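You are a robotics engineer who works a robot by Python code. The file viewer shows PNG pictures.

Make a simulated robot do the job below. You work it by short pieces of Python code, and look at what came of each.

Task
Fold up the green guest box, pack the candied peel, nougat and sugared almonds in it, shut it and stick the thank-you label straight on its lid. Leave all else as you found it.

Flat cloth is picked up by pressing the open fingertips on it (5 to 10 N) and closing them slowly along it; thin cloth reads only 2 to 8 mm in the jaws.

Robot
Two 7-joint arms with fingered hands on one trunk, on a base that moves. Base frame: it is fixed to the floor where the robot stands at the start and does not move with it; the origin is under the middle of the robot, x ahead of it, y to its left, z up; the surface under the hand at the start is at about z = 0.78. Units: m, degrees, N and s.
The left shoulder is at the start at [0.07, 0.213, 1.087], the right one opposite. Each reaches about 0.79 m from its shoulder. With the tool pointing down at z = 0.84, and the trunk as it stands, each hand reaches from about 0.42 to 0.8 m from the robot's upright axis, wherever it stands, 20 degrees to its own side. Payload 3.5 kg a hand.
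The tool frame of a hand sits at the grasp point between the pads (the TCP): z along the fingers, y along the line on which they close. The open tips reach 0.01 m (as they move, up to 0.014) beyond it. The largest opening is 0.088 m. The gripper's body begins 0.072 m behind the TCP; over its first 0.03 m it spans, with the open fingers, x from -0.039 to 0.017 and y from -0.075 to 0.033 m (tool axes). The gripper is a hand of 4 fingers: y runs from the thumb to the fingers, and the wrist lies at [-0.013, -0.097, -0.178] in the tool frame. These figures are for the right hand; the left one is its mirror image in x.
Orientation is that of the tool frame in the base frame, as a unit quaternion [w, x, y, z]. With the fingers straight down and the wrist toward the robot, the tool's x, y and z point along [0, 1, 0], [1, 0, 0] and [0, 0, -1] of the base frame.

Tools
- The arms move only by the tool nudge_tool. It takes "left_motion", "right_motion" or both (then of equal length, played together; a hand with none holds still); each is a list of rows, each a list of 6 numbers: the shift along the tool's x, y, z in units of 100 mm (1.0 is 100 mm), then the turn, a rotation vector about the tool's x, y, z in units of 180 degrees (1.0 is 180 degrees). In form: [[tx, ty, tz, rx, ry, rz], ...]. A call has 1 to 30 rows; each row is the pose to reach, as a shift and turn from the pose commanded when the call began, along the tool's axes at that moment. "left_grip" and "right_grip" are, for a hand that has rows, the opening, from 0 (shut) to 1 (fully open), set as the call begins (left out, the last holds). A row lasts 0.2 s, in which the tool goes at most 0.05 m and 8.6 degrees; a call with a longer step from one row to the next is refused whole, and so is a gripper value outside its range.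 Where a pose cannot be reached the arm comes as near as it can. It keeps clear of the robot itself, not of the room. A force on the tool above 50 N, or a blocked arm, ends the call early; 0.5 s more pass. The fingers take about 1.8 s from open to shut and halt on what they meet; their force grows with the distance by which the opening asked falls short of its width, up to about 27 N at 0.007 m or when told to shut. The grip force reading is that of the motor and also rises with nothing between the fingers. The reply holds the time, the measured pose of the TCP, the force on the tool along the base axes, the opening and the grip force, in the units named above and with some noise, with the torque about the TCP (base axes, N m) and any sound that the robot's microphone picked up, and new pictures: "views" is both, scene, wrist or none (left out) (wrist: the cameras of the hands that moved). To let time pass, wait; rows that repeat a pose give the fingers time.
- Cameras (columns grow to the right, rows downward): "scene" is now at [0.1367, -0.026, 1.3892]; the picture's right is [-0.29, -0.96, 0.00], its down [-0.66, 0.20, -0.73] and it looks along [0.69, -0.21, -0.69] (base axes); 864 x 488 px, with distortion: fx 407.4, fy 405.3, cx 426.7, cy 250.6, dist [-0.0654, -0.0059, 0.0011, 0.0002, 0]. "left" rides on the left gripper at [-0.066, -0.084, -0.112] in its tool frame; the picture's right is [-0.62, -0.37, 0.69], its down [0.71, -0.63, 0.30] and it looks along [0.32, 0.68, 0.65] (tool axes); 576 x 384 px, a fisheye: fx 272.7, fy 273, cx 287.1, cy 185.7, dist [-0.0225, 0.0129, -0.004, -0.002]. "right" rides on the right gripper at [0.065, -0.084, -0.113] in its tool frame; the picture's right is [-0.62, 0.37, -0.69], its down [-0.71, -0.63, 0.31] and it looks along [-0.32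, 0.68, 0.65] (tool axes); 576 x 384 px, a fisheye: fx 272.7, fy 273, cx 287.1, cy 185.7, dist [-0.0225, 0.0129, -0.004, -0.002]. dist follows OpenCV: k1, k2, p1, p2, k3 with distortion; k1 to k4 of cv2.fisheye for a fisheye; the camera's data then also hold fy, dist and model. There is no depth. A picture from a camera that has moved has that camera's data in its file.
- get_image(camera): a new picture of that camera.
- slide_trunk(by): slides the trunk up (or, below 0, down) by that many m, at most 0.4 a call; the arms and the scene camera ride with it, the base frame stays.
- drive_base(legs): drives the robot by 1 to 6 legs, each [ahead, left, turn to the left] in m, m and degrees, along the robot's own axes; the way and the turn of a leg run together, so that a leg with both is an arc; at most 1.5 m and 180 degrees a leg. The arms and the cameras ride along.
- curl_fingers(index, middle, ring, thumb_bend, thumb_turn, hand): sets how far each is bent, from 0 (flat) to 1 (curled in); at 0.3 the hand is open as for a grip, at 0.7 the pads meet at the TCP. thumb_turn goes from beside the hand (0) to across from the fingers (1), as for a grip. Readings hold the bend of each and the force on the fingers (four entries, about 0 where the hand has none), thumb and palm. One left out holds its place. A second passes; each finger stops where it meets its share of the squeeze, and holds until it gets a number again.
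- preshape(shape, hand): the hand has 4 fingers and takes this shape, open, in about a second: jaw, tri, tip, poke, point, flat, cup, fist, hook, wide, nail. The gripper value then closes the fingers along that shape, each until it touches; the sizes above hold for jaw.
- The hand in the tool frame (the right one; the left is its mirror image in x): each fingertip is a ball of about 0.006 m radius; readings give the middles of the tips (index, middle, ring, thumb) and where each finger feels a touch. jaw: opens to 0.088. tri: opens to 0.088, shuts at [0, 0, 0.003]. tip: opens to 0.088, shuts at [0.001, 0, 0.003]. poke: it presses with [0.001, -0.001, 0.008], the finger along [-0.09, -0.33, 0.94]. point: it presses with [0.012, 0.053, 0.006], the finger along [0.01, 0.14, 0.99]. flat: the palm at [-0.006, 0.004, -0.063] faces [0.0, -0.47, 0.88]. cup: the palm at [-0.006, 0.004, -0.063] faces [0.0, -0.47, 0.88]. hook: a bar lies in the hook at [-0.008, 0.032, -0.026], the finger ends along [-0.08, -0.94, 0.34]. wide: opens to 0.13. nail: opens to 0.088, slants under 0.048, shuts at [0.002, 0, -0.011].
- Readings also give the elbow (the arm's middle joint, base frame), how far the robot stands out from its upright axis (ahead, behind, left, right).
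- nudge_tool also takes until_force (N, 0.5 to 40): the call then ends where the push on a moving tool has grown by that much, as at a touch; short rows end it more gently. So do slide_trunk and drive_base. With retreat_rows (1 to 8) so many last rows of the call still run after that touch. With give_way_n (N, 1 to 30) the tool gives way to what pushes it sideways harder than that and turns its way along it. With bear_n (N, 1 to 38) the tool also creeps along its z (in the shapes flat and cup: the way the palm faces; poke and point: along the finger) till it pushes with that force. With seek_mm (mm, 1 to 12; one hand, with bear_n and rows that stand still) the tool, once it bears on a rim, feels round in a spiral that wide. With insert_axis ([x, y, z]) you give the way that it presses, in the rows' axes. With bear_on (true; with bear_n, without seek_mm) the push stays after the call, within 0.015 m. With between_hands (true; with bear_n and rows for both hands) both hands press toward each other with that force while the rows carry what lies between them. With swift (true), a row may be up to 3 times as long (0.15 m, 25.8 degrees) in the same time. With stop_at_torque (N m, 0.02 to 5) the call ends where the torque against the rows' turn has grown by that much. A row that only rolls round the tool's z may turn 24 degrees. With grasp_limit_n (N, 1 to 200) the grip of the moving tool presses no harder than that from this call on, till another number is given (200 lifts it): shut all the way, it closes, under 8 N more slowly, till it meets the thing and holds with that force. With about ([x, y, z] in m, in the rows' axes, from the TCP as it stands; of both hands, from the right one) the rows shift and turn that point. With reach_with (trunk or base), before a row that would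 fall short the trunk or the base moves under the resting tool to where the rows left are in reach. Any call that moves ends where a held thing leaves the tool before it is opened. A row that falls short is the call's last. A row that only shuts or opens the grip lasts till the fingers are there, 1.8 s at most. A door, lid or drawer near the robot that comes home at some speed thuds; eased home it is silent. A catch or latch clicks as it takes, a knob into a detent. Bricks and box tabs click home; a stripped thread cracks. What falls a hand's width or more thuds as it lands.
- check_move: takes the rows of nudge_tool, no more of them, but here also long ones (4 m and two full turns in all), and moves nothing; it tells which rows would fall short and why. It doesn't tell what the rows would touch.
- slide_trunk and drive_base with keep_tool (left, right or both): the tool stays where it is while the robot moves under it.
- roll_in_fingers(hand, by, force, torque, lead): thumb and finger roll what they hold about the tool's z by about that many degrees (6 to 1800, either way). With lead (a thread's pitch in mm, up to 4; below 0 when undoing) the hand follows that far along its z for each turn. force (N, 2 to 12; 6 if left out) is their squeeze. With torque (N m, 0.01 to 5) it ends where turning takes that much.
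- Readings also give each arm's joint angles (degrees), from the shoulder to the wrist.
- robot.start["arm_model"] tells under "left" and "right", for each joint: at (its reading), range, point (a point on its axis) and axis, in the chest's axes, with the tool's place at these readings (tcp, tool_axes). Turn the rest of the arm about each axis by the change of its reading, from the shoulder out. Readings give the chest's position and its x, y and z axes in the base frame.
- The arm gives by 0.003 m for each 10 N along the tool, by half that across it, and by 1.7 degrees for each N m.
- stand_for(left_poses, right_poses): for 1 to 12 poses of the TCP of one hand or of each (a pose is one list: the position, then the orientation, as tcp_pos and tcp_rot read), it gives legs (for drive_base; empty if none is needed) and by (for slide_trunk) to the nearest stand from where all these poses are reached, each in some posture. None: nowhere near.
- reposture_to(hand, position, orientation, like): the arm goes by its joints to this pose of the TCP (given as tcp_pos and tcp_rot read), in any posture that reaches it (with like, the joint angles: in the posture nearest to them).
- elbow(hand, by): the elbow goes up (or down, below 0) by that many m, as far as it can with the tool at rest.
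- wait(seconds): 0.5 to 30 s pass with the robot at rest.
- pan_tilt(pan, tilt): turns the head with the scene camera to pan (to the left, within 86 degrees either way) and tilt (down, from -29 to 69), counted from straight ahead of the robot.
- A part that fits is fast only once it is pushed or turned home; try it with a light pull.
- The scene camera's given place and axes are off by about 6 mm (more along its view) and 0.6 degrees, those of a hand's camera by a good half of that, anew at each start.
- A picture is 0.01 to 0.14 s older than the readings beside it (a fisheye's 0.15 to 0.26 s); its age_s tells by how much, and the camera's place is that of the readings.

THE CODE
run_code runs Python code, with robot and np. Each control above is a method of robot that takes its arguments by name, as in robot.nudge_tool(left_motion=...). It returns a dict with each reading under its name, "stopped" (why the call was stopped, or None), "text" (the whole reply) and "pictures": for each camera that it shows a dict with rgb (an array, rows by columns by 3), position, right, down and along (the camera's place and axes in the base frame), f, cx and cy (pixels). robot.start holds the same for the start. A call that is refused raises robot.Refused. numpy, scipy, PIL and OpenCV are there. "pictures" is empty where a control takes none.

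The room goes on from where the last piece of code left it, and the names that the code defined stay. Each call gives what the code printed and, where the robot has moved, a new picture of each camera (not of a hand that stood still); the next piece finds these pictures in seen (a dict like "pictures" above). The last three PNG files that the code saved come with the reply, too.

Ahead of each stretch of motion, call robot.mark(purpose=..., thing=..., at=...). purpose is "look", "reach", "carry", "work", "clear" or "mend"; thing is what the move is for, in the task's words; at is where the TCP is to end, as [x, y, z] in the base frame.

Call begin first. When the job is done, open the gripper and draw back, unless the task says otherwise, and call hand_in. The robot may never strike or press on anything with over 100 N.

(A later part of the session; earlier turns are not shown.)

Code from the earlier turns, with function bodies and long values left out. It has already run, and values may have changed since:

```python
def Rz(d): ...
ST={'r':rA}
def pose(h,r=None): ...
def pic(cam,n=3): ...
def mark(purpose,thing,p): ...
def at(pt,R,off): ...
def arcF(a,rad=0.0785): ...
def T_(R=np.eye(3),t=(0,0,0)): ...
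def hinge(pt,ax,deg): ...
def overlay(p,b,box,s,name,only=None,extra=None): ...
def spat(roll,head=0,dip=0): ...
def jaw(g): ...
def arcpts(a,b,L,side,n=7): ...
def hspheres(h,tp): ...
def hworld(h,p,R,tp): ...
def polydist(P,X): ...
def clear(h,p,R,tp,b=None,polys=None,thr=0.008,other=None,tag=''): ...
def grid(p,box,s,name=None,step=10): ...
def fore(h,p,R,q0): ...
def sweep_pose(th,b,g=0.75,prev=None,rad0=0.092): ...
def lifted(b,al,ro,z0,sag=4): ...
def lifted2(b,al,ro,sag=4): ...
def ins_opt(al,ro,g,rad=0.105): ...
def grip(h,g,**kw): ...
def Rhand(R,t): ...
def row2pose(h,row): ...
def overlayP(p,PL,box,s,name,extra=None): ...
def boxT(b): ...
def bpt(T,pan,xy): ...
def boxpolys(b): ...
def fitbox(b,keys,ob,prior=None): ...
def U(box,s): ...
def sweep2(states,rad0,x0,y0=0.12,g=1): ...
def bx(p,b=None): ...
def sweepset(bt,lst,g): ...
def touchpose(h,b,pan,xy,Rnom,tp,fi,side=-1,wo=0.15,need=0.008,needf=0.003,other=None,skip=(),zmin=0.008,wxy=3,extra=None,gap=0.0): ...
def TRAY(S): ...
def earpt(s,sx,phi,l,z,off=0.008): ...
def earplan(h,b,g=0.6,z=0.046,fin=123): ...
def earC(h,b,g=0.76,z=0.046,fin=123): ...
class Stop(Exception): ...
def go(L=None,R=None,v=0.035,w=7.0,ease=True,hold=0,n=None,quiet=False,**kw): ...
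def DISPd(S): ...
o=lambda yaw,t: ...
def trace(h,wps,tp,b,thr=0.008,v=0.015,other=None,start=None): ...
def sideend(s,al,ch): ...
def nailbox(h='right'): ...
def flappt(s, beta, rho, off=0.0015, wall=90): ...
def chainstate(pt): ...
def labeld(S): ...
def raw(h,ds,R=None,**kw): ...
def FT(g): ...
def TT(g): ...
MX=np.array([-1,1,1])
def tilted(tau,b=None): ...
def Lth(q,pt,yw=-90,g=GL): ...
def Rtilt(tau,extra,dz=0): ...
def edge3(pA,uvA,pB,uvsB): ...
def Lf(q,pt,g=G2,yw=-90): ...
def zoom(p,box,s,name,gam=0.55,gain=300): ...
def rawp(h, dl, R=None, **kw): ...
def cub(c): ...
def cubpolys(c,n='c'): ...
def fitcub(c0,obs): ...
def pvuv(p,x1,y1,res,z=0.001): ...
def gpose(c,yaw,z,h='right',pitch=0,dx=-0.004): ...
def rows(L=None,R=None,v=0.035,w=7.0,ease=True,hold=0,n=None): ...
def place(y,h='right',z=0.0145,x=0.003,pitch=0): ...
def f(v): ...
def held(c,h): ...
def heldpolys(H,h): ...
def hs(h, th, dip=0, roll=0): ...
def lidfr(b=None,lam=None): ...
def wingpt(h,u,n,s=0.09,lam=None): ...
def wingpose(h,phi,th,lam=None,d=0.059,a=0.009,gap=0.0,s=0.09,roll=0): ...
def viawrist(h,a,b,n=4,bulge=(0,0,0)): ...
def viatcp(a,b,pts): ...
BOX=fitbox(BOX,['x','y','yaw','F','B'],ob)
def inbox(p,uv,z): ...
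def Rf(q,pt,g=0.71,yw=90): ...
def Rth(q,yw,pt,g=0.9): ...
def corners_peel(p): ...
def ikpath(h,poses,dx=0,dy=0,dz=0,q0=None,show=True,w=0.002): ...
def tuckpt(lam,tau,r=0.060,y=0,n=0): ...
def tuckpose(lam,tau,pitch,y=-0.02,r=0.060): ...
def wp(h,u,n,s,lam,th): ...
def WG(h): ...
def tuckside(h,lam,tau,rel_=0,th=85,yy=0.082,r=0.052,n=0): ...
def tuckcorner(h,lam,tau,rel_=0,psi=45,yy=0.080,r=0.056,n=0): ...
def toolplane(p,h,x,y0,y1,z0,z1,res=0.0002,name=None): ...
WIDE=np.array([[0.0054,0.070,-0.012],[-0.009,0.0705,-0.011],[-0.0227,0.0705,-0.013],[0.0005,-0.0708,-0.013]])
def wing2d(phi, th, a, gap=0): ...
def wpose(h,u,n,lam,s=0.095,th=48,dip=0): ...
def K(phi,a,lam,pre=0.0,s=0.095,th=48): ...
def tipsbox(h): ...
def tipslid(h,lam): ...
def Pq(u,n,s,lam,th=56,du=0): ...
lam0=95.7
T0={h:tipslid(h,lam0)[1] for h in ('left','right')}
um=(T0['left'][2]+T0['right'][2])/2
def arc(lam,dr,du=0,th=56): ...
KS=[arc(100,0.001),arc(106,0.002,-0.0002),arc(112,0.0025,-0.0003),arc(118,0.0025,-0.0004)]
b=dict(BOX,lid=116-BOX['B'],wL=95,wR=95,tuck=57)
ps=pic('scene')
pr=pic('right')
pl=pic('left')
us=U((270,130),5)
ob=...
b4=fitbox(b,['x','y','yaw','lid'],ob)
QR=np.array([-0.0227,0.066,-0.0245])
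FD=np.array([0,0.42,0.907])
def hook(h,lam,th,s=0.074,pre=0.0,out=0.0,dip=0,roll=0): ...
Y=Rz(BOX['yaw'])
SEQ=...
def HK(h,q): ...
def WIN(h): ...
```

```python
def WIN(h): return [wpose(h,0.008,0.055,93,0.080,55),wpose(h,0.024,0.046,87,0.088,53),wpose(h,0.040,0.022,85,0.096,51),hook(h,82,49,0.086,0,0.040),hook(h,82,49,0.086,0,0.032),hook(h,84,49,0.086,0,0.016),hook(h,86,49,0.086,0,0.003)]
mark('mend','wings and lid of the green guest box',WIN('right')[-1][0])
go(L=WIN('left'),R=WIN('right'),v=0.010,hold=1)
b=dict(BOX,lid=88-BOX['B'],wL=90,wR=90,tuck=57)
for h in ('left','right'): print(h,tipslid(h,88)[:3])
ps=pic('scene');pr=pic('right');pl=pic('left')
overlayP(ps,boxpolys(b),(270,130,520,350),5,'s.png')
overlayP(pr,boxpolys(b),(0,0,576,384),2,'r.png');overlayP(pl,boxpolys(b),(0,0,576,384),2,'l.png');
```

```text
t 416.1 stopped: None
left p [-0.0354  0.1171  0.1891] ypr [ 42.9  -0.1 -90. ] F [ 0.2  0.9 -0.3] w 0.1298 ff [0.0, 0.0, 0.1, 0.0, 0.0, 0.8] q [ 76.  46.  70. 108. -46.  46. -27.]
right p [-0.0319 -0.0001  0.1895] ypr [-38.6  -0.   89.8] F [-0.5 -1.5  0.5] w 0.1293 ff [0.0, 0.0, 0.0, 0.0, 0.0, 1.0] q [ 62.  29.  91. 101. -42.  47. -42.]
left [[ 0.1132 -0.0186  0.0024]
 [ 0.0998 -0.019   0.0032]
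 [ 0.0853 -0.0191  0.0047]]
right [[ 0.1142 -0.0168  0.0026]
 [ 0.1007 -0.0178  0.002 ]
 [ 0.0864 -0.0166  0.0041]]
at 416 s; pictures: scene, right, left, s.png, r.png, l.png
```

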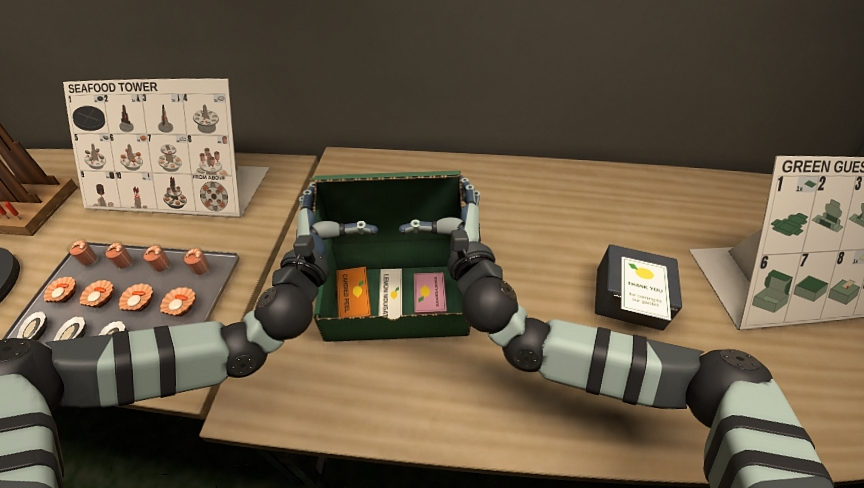

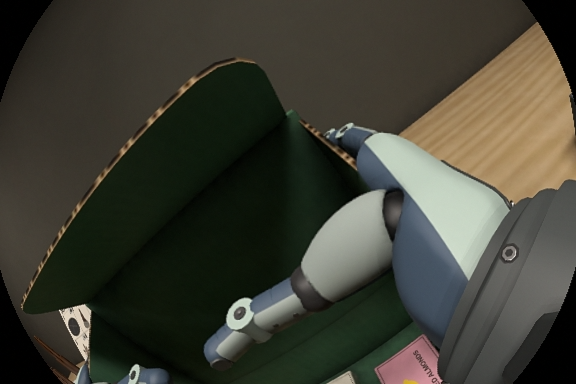

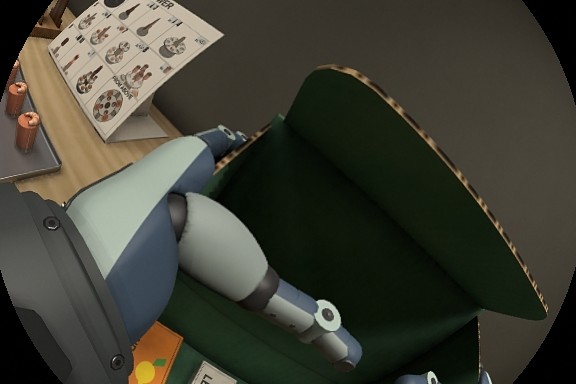

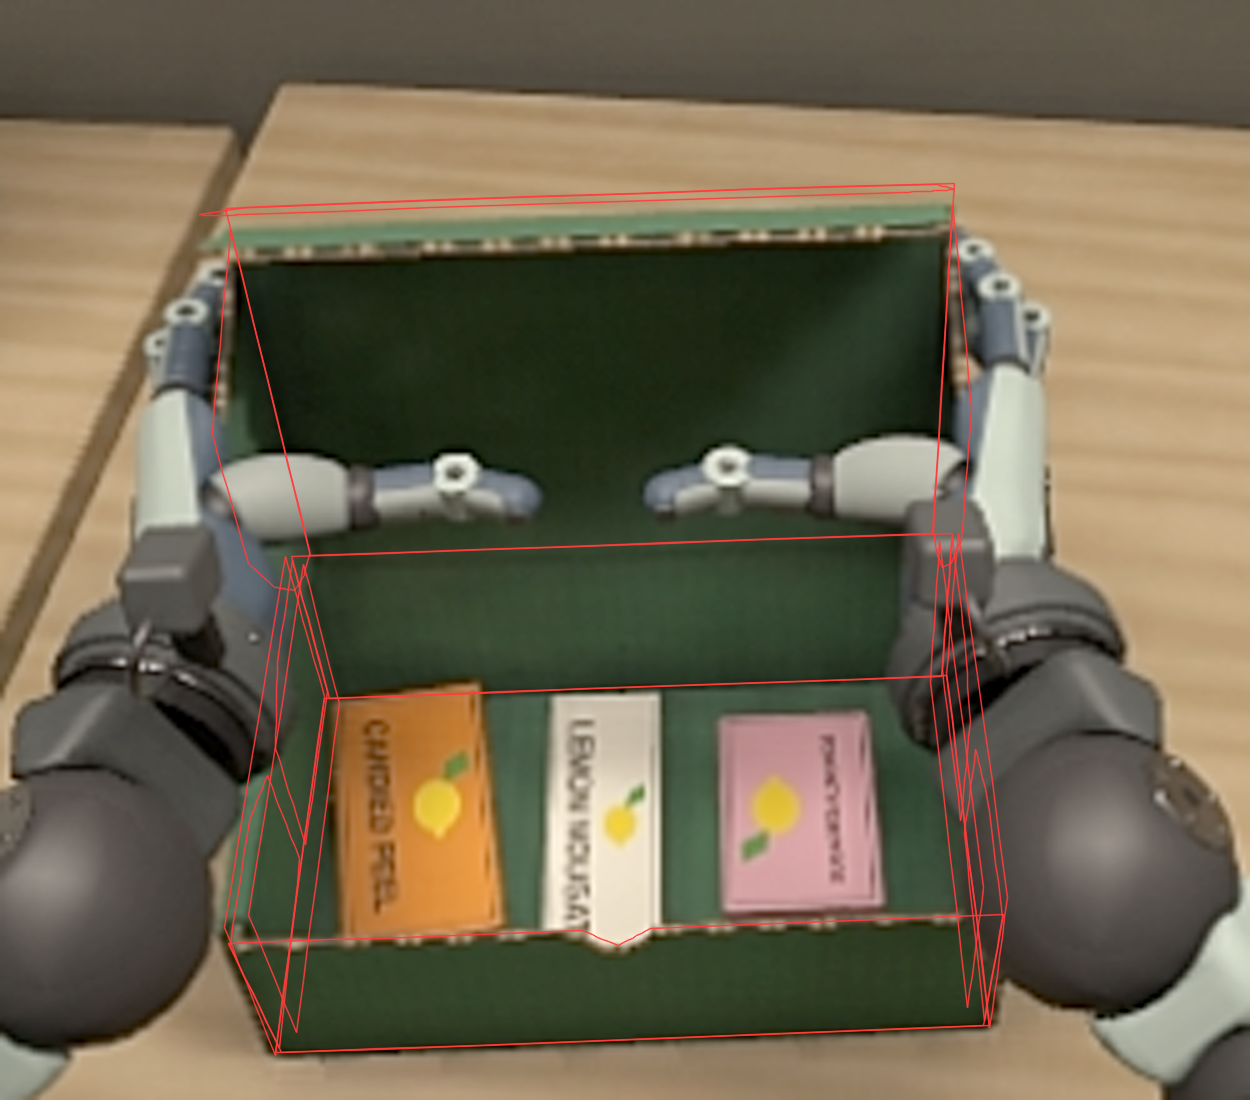

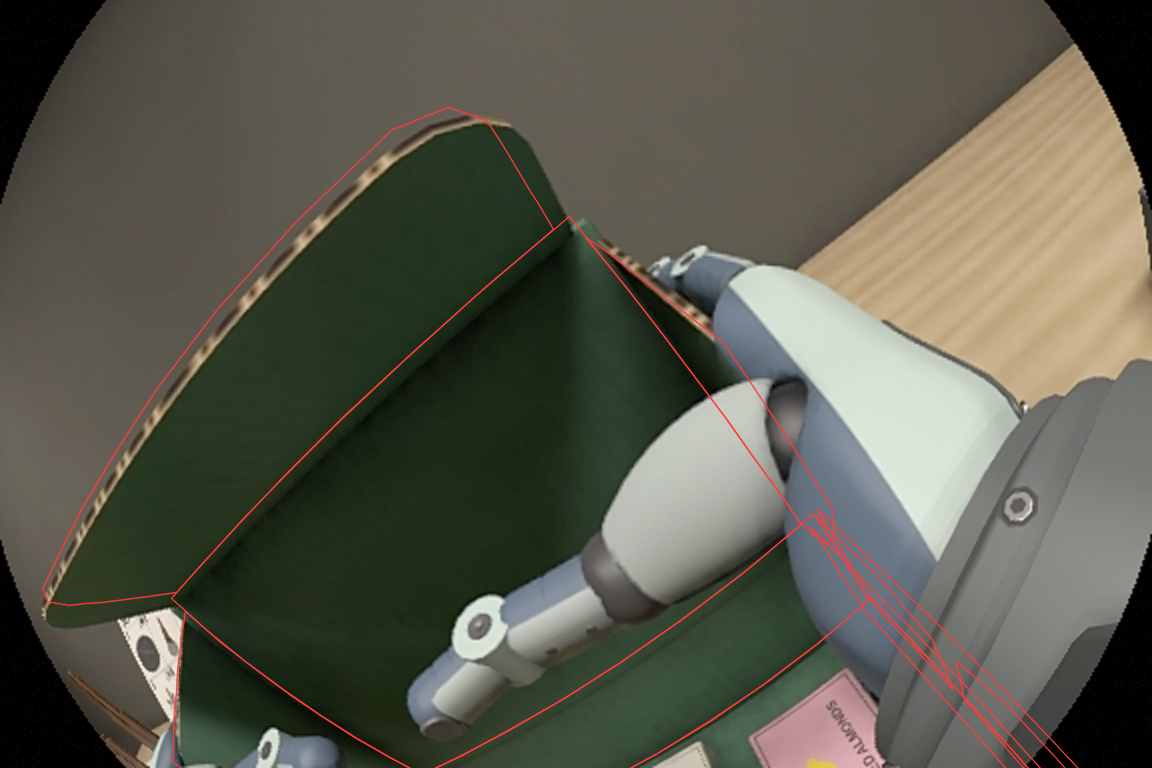

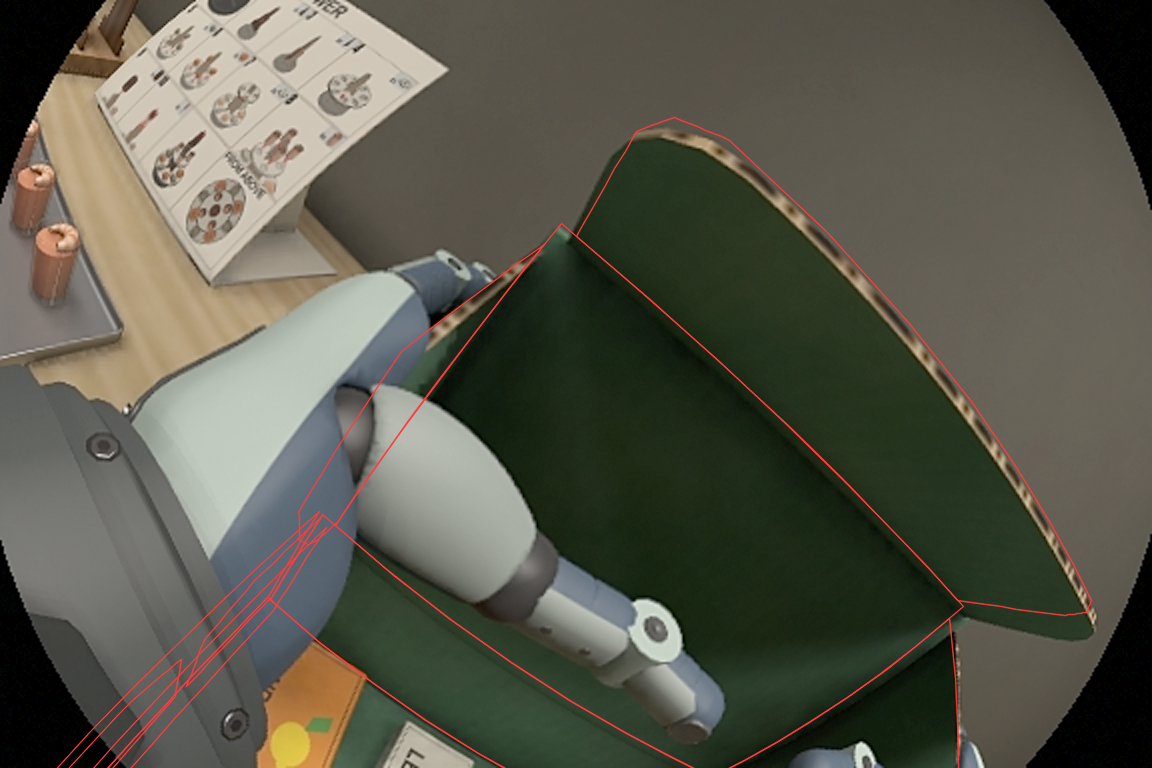

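```python
SEQ=[(90,49,0.0005,0,0.086),(97,49,0.002,0,0.084),(108,50,0.0025,0,0.082),(119,53,0.0025,-2,0.080)]
mark('work','lid of the green guest box',HK('right',(146,95,0.001,-15,0.076))[0])
go(L=[HK('left',q) for q in SEQ],R=[HK('right',q) for q in SEQ],v=0.006,hold=1)
b=dict(BOX,lid=118-BOX['B'],wL=93,wR=93,tuck=57)
for h in ('left','right'): print(h,tipslid(h,118)[:3])
ps=pic('scene');pr=pic('right');pl=pic('left')
overlayP(ps,boxpolys(b),(270,130,520,350),5,'s.png')
overlayP(pr,boxpolys(b),(0,0,576,384),2,'r.png');overlayP(pl,boxpolys(b),(0,0,576,384),2,'l.png');
```

```text
t 418.9 stopped: None
left p [-0.0876  0.1129  0.174 ] ypr [ 40.    2.  -90.1] F [1.1 4.  1.6] w 0.1298 ff [1.2, 0.0, 2.1, 0.1, 0.0, 0.6] q [ 73.  48.  65. 117. -61.  43. -41.]
right p [-0.0827 -0.0013  0.1715] ypr [-34.8   2.2  89.8] F [ 1.4 -4.7  1.2] w 0.1296 ff [1.5, 0.1, 2.1, 0.1, 0.0, 0.6] q [ 58.  33.  85. 109. -52.  43. -51.]
  > left_touch: [[-0.0064, 0.062, -0.0219], -, [0.0237, 0.0682, -0.0151], -]
  > right_touch: [[0.006, 0.0618, -0.0222], -, [-0.0229, 0.0686, -0.0155], -]
left [[ 0.1024 -0.0232 -0.0002]
 [ 0.0891 -0.0169 -0.001 ]
 [ 0.0762 -0.0102  0.0023]]
right [[ 0.0992 -0.0227 -0.0001]
 [ 0.0868 -0.0163 -0.0012]
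 [ 0.075  -0.0103  0.0025]]
at 419 s; pictures: scene, right, left, s.png, r.png, l.png
```

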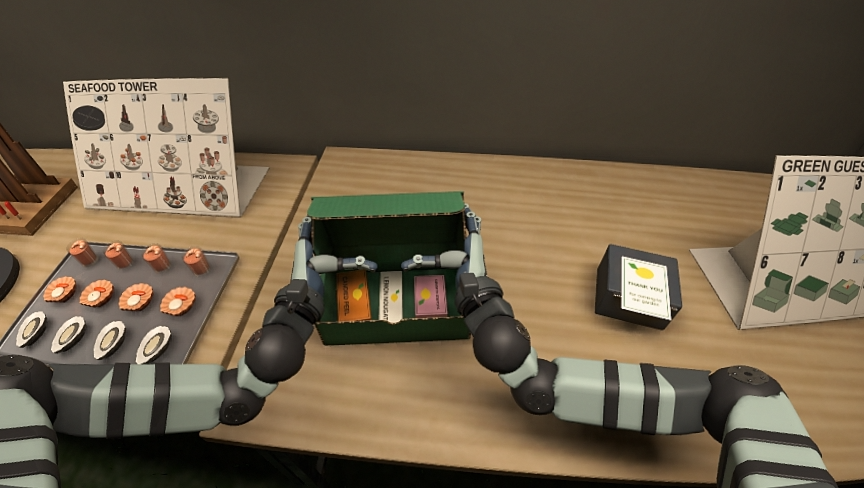

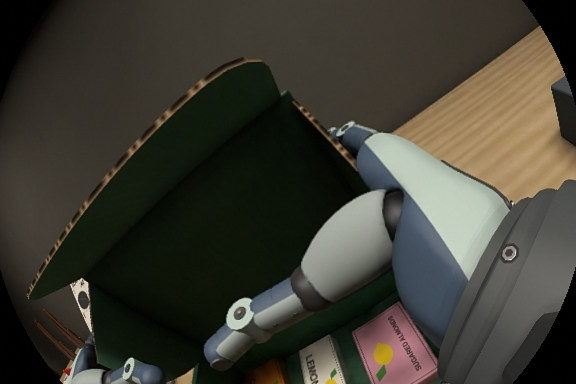

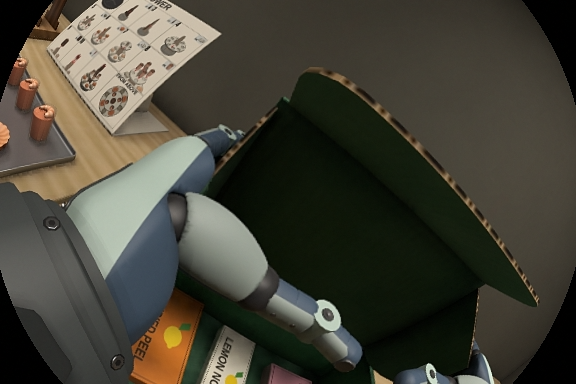

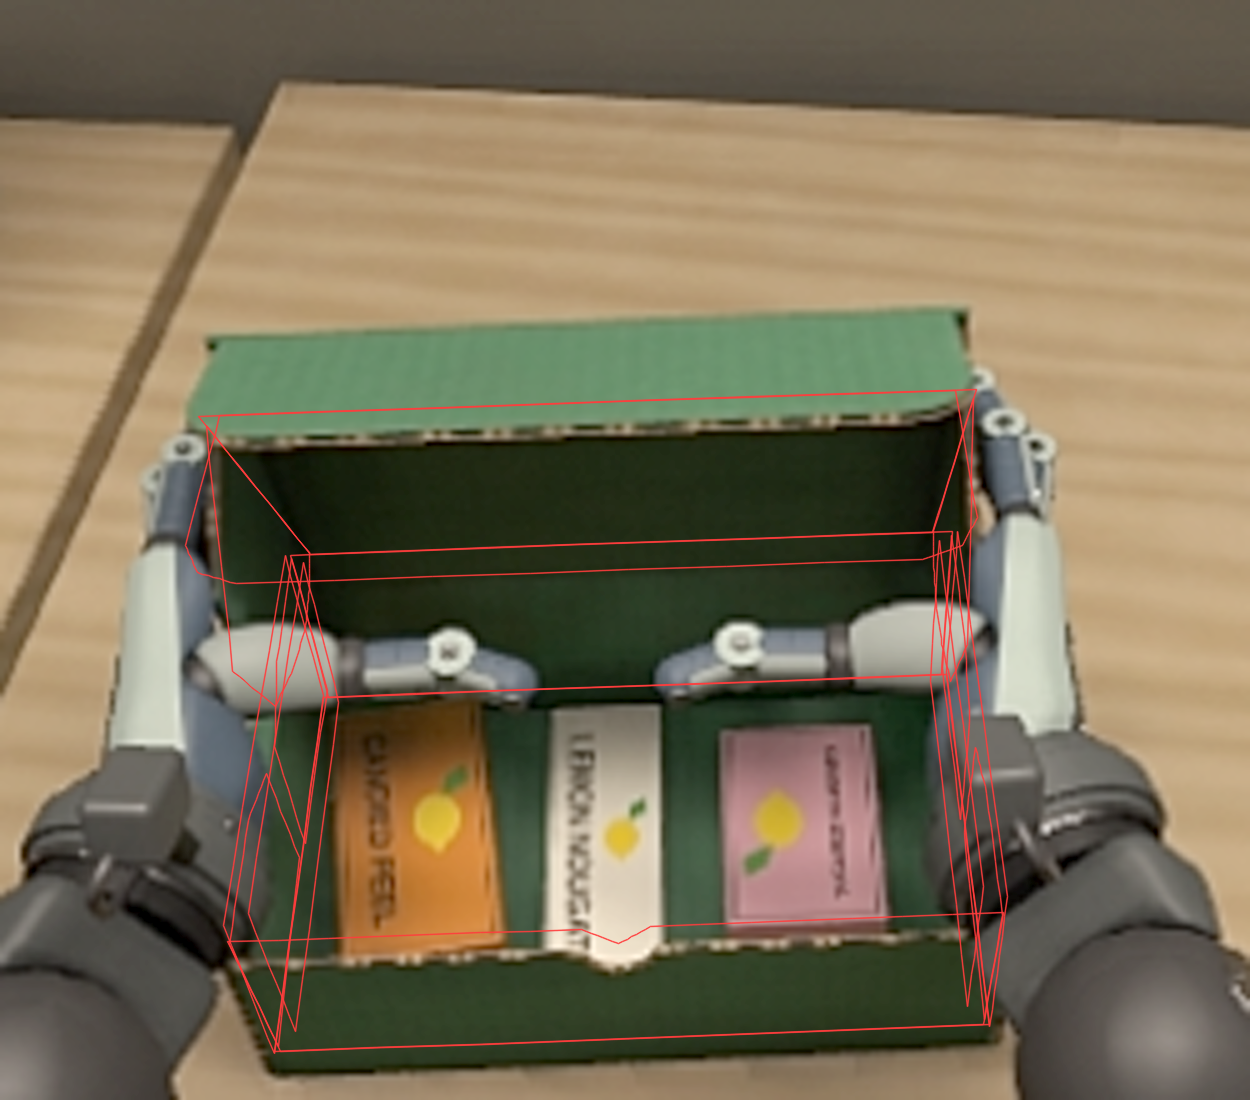

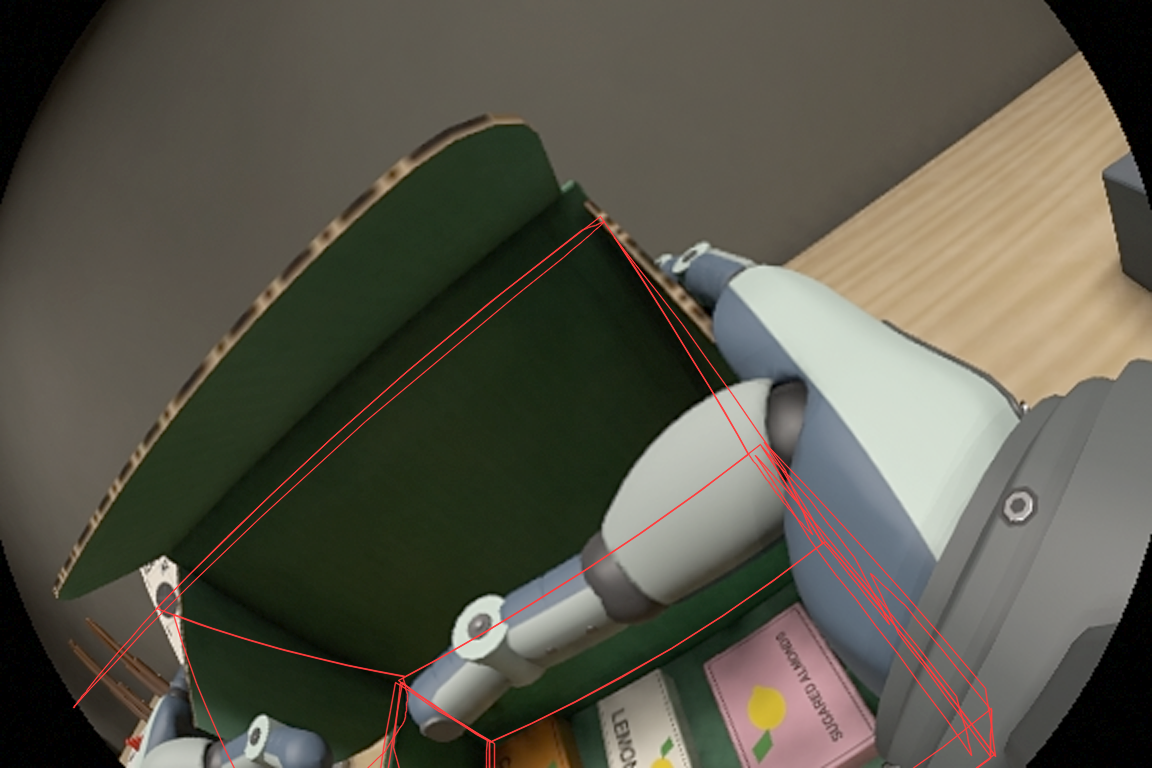

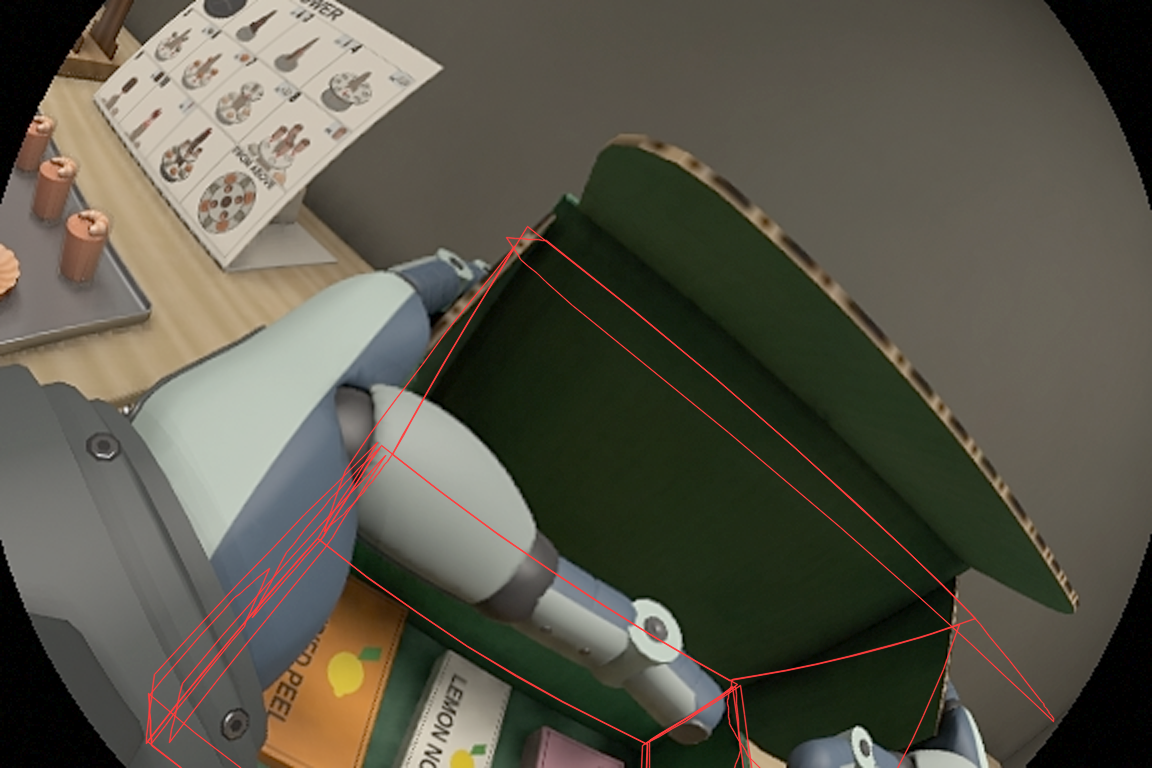

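```python
us=U((270,130),5)
ob=[(ps,'lid',(0.306,0.111),us(206,338)),(ps,'lid',(0.306,-0.111),us(968,309)),(ps,'base',(-0.078,0.121),us(272,1075)),(ps,'base',(-0.078,-0.121),us(997,1043))]
b4=fitbox(b,['x','y','yaw','lid'],ob)
pr=pic('right',5);pl=pic('left',5)
zoom(pr,(130,290,260,384),8,'r.png',gam=0.45,gain=330)
zoom(pl,(320,290,450,384),8,'l.png',gam=0.45,gain=330)
```

```text
{'x': -0.0947, 'y': 0.0551, 'yaw': 2.7322, 'lid': 16.994} res [0.8 0.8 0.2 0.1]
at 419 s; pictures: r.png, l.png
```

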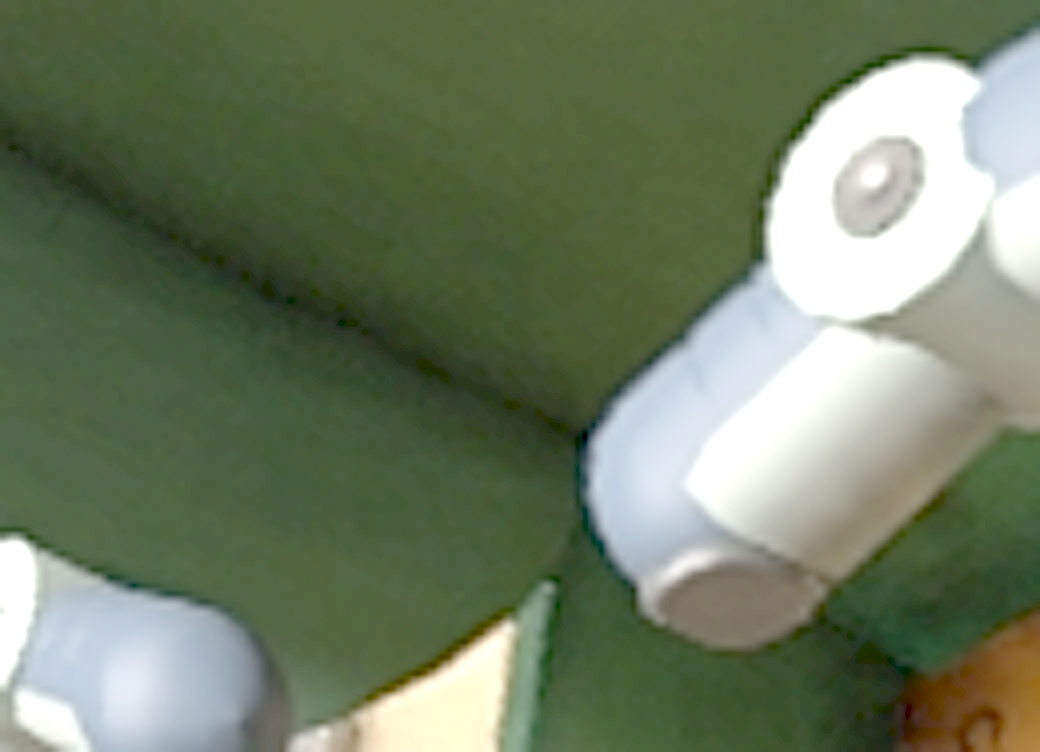

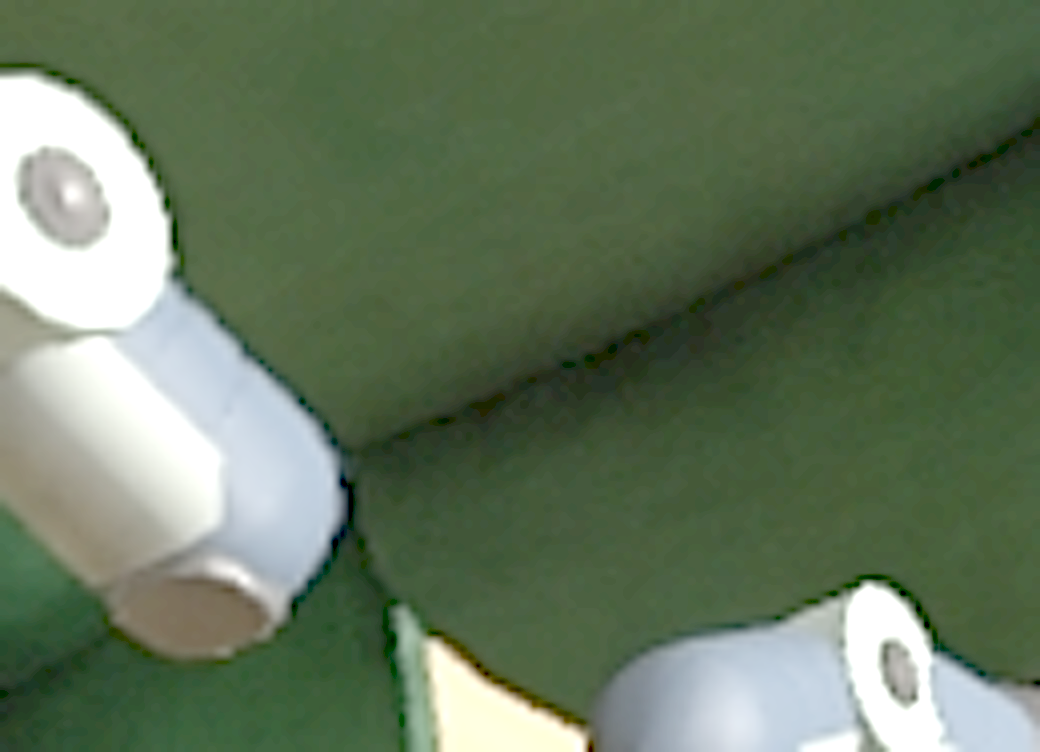

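```python
BOX.update(x=-0.0945,y=0.0555,yaw=2.7);Y=Rz(BOX['yaw']);lam0=106.2
def ringref(h):
    return tipslid(h,lam0)[2]
T0={h:ringref(h) for h in ('left','right')};print(T0)
RT={h:np.array(ST['r'][h+'_fingertips'][2]) for h in ('left','right')};print(RT)
def rp(h,lam,du,ds,th,ro):
    s,n,u=T0[h];return at(bx(wingpt(h,u+du,n,s+ds,lam)),hs(h,th,0,ro),RT[h])
Q2=[(108,-0.001,-0.0005,53,-2),(114,-0.002,-0.0015,54,-2),(122,-0.003,-0.0025,57,-3)]
for q in Q2:
    bb=dict(BOX,lid=q[0]-BOX['B'],wL=92,wR=92,tuck=57)
    clear('left',*rp('left',*q),WIDE,bb,thr=0.02,other=('right',*rp('right',*q),WIDE),tag=str(q[0]))
go(L=[rp('left',*q) for q in Q2],R=[rp('right',*q) for q in Q2],v=0.005,hold=3)
b=dict(BOX,lid=120-BOX['B'],wL=93,wR=93,tuck=57)
for h in ('left','right'): print(h,tipslid(h,120)[:3])
ps=pic('scene');pr=pic('right');pl=pic('left')
overlayP(ps,boxpolys(b),(270,150,520,370),5,'s.png')
overlayP(pr,boxpolys(b),(0,0,576,384),2,'r.png');overlayP(pl,boxpolys(b),(0,0,576,384),2,'l.png');
```

```text
{'left': array([ 0.0745, -0.0017,  0.0022]), 'right': array([ 0.0737, -0.0009,  0.0026])}
{'left': array([ 0.0235,  0.0725, -0.0149]), 'right': array([-0.0223,  0.0726, -0.0146])}
108 left rngT-lid -6, rngT-wL -5, idxT-lid -3, idxT-wL -3, midT-lid -1, midT-wL -0, palm-wL 0, idx-wL 4, idx-lid 7
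114 left rngT-lid -6, rngT-wL -5, idxT-wL -3, idxT-lid -3, midT-wL -1, midT-lid -1, palm-wL 1, idx-wL 3, idx-lid 4
122 left rngT-lid -6, rngT-wL -4, midT-wL -1, midT-lid -1, idxT-lid -0, idxT-wL -0, idx-wL 3, idx-lid 3, palm-wL 4
t 420.9 stopped: None
left p [-0.1098  0.1124  0.1631] ypr [ 35.9   3.7 -90. ] F [0.9 5.5 3.9] w 0.1298 ff [0.5, 0.1, 4.4, 0.1, 0.0, 0.8] q [ 72.  51.  62. 119. -62.  36. -42.]
right p [-0.1009 -0.0032  0.1607] ypr [-30.5   3.5  90.4] F [ 2.3 -4.5  2.4] w 0.1296 ff [0.1, 0.1, 4.4, 0.0, 0.0, 0.8] q [ 58.  36.  83. 112. -52.  38. -50.]
  > left_mean force: [2.32, 4.41, 3.06]
  > left_touch: [[-0.0053, 0.0578, -0.0271], -, [0.024, 0.0685, -0.0171], -]
  > right_mean force: [-0.01, -4.24, 2.72]
  > right_touch: [-, -, [-0.0244, 0.0675, -0.017], -]
left [[ 0.0985 -0.0118 -0.0049]
 [ 0.0862 -0.0062 -0.0041]
 [ 0.0733  0.0004 -0.0006]]
right [[ 0.0947 -0.0147 -0.0035]
 [ 0.0819 -0.0079 -0.0039]
 [ 0.0701 -0.002  -0.0002]]
at 421 s; pictures: scene, right, left, s.png, r.png, l.png
```

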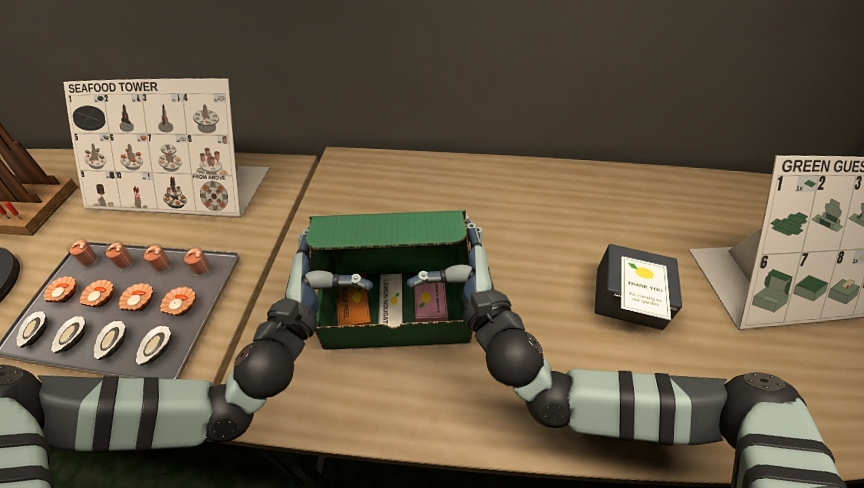

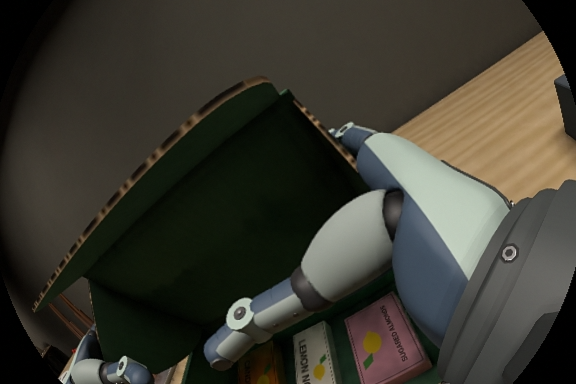

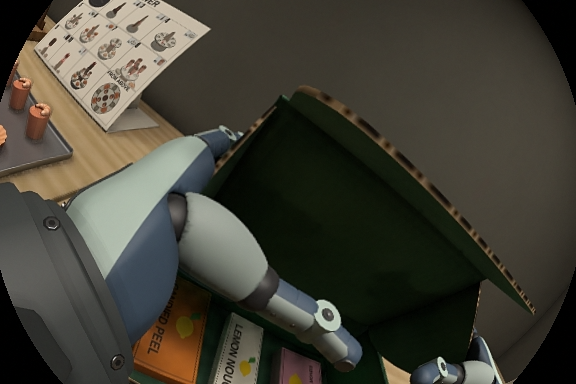

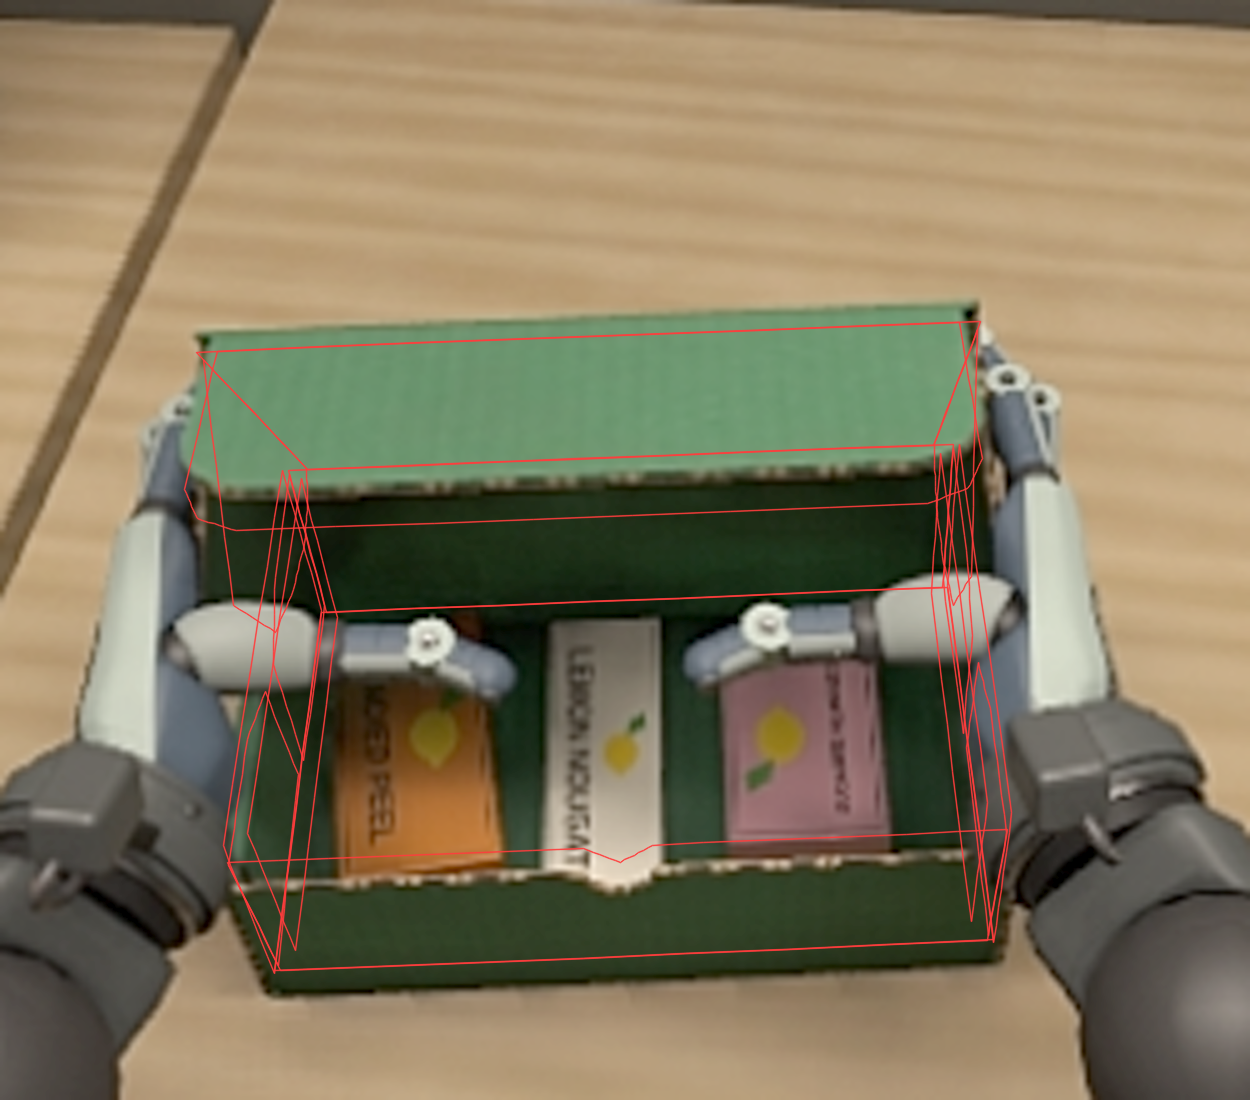

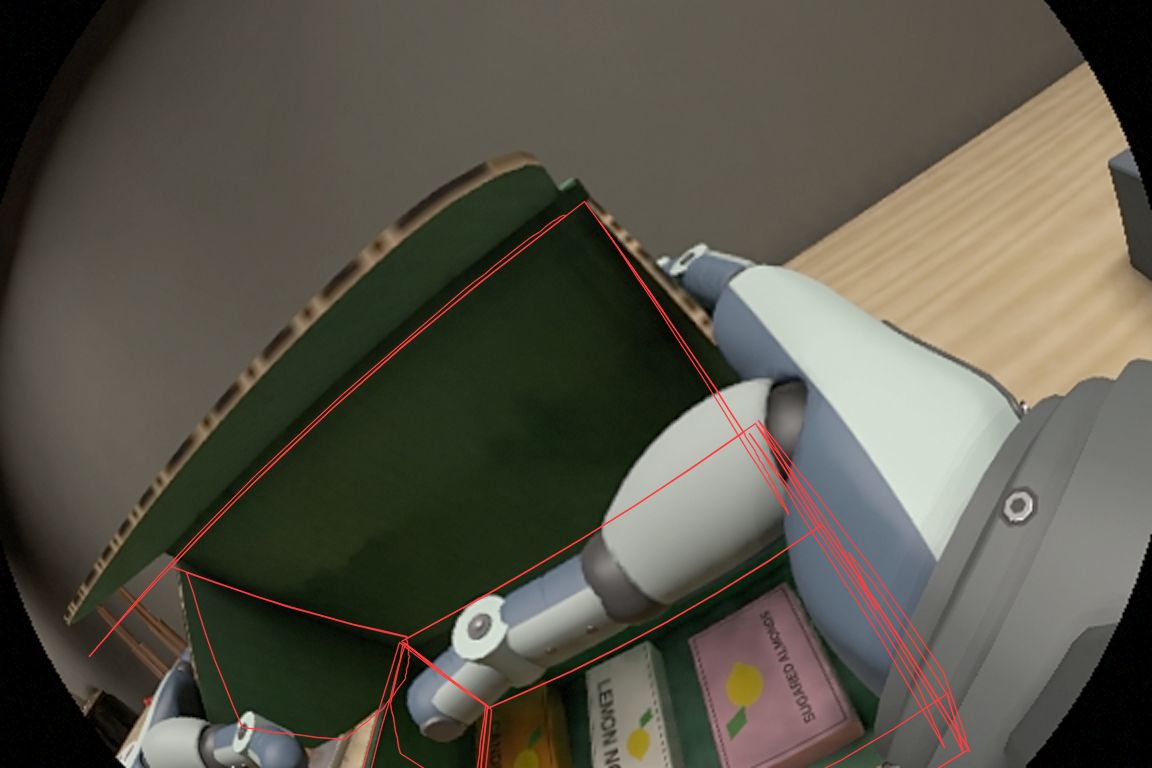

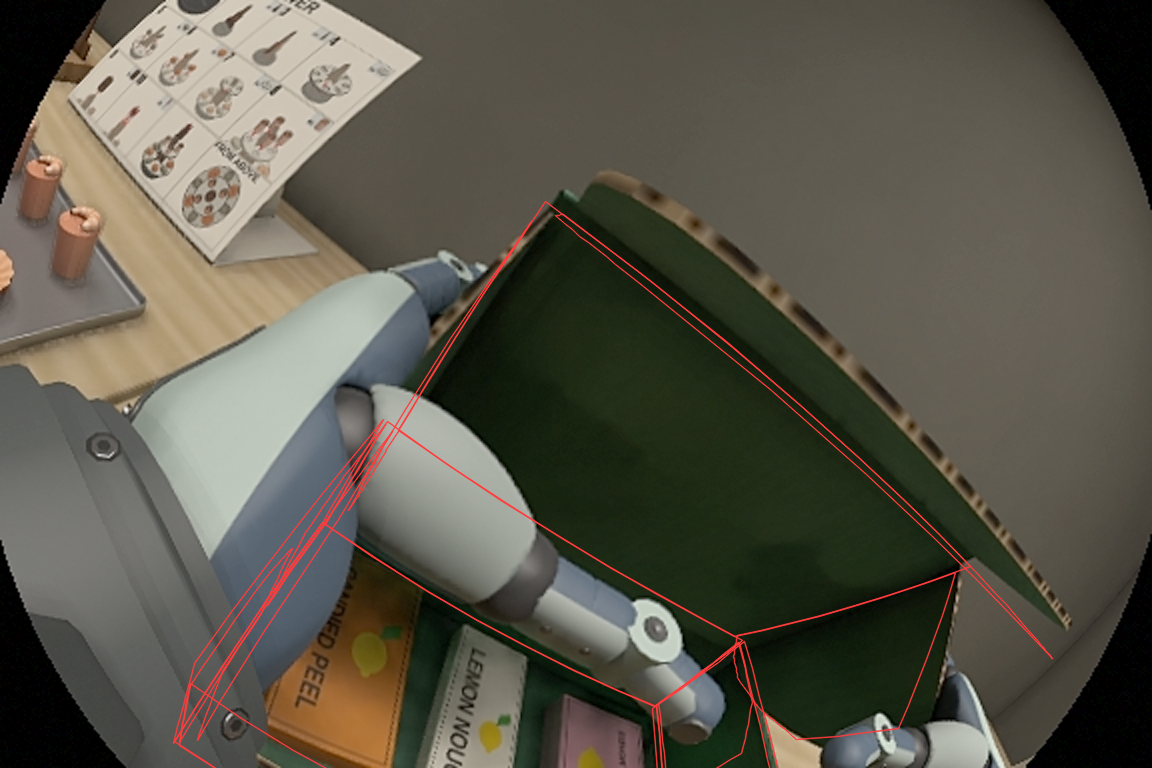

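```python
us=U((270,150),5)
ob=[(ps,'lid',(0.306,0.111),us(196,334)),(ps,'lid',(0.306,-0.111),us(978,303)),(ps,'base',(-0.078,0.121),us(270,995)),(ps,'base',(-0.078,-0.121),us(1000,961))]
b4=fitbox(b,['x','y','yaw','lid'],ob)
BOX.update(x=b4['x'],y=b4['y'],yaw=b4['yaw']);Y=Rz(BOX['yaw']);lam0=b4['B']+b4['lid']
CP={h:np.array([0.023*(1 if h=='left' else -1),0.068,-0.017]) for h in ('left','right')}
def cplid(h,lam):
    p,R=pose(h);H,es,en=lidfr(lam=lam);T=Y.T@(p+R@CP[h]-bx([0,0,0]))-H;return np.array([T@es,T@en,abs(T[1])-0.111])
T0={h:cplid(h,lam0) for h in CP};print(lam0,T0)
def rp(h,lam,du,ds,th,ro,a):
    s,n,u=T0[h];return at(bx(wingpt(h,u+du,n,s+ds,lam)),hs(h,th,0,ro),CP[h]-a*FD)
Q3=[(120,0,-0.0005,63,-5,0.001),(126,0.0005,-0.001,72,-9,0.003),(131,0.001,-0.001,81,-12,0.005),(137,0.0015,-0.001,90,-14,0.007)]
for q in Q3+[(146,0.0015,-0.001,95,-15,0.008)]:
    bb=dict(BOX,lid=q[0]-BOX['B'],wL=90,wR=90,tuck=57)
    for h in CP: clear(h,*rp(h,*q),WIDE,bb,thr=0.015,tag=str(q[0]))
```

```text
{'x': -0.1021, 'y': 0.0549, 'yaw': 2.8772, 'lid': 26.6114} res [0.6 0.6 0.2 0. ]
115.82621750840615 {'left': array([ 0.072 ,  0.003 , -0.0012]), 'right': array([ 0.0682,  0.0016, -0.0008])}
120 left rngT-lid -6, rngT-wL -3, midT-wL -1, midT-lid -1, idxT-lid -1, idxT-wL -1, idx-wL 4, idx-lid 4, palm-wL 8
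120 right rngT-lid -5, rngT-wR -3, midT-lid -1, midT-wR -1, idxT-lid 0, idxT-wR 0, idx-lid 4, idx-wR 4, palm-wR 8
126 left rngT-lid -5, rngT-wL -1, midT-wL -1, midT-lid -1, idxT-lid 1, idxT-wL 1, idx-lid 5, idx-wL 5, mid-wL 9
126 right rngT-lid -4, rngT-wR -1, midT-lid 0, midT-wR 0, idxT-lid 3, idxT-wR 3, idx-lid 5, idx-wR 5, mid-lid 9
131 left rngT-lid -5, rngT-wL -3, midT-lid -0, midT-wL -0, idxT-lid 3, idxT-wL 3, idx-lid 7, idx-wL 7, mid-lid 9
131 right rngT-lid -4, rngT-wR -2, midT-lid 1, midT-wR 1, idxT-lid 5, idxT-wR 5, idx-wR 7, idx-lid 7, mid-lid 9
137 left rngT-lid -6, rngT-wL -4, midT-lid 1, midT-wL 1, idxT-lid 6, idxT-wL 6, rng-wL 8, rng-lid 9, mid-wL 9
137 right rngT-lid -4, rngT-wR -4, midT-wR 2, midT-lid 2, idxT-lid 8, idxT-wR 8, rng-wR 9, rng-lid 9, mid-lid 10
146 left rngT-lid -6, rngT-wL -6, midT-wL 2, midT-lid 2, rng-wL 7, rng-lid 7, mid-wL 9, mid-lid 9, idxT-wL 9
146 right rngT-lid -5, rngT-wR -5, midT-lid 3, midT-wR 3, rng-wR 7, rng-lid 8, mid-lid 10, mid-wR 10, idxT-lid 11
at 421 s; pictures: none, as the robot has not moved
```

```python
go(L=[rp('left',*q) for q in Q3],R=[rp('right',*q) for q in Q3],v=0.010,w=3.5,hold=2)
b=dict(BOX,lid=135-BOX['B'],wL=90,wR=90,tuck=57)
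for h in ('left','right'): print(h,cplid(h,135),tipslid(h,135)[2])
ps=pic('scene');pr=pic('right');pl=pic('left')
overlayP(ps,boxpolys(b),(270,150,520,370),5,'s.png')
overlayP(pr,boxpolys(b),(0,0,576,384),2,'r.png');overlayP(pl,boxpolys(b),(0,0,576,384),2,'l.png');
```

```text
t 424.1 stopped: None
left p [-0.1511  0.1406  0.1341] ypr [  2.7  13.8 -90. ] F [2.9 2.2 3. ] w 0.1295 ff [0.0, 0.1, 3.6, 0.0, 0.1, 0.0] q [ 76.  60.  54. 101. -51. -16. -24.]
right p [-0.1411 -0.036   0.1335] ypr [ 3.1 13.6 90. ] F [ 1.5 -1.1  2.2] w 0.1294 ff [0.0, 0.0, 2.1, 0.0, 0.1, 0.0] q [ 64.  49.  76.  99. -35. -13. -32.]
  > left_mean force: [2.4, 2.38, 2.69]
  > left_touch: [-, -, [0.0247, 0.0669, -0.0221], -]
  > right_mean force: [0.4, -1.91, 1.78]
  > right_touch: [-, -, [-0.0255, 0.0657, -0.0217], -]
left [ 0.0694  0.0029 -0.0062] [ 0.0681  0.0004 -0.0092]
right [ 0.068   0.0027 -0.0054] [ 0.0667  0.     -0.0075]
at 424 s; pictures: scene, right, left, s.png, r.png, l.png
```

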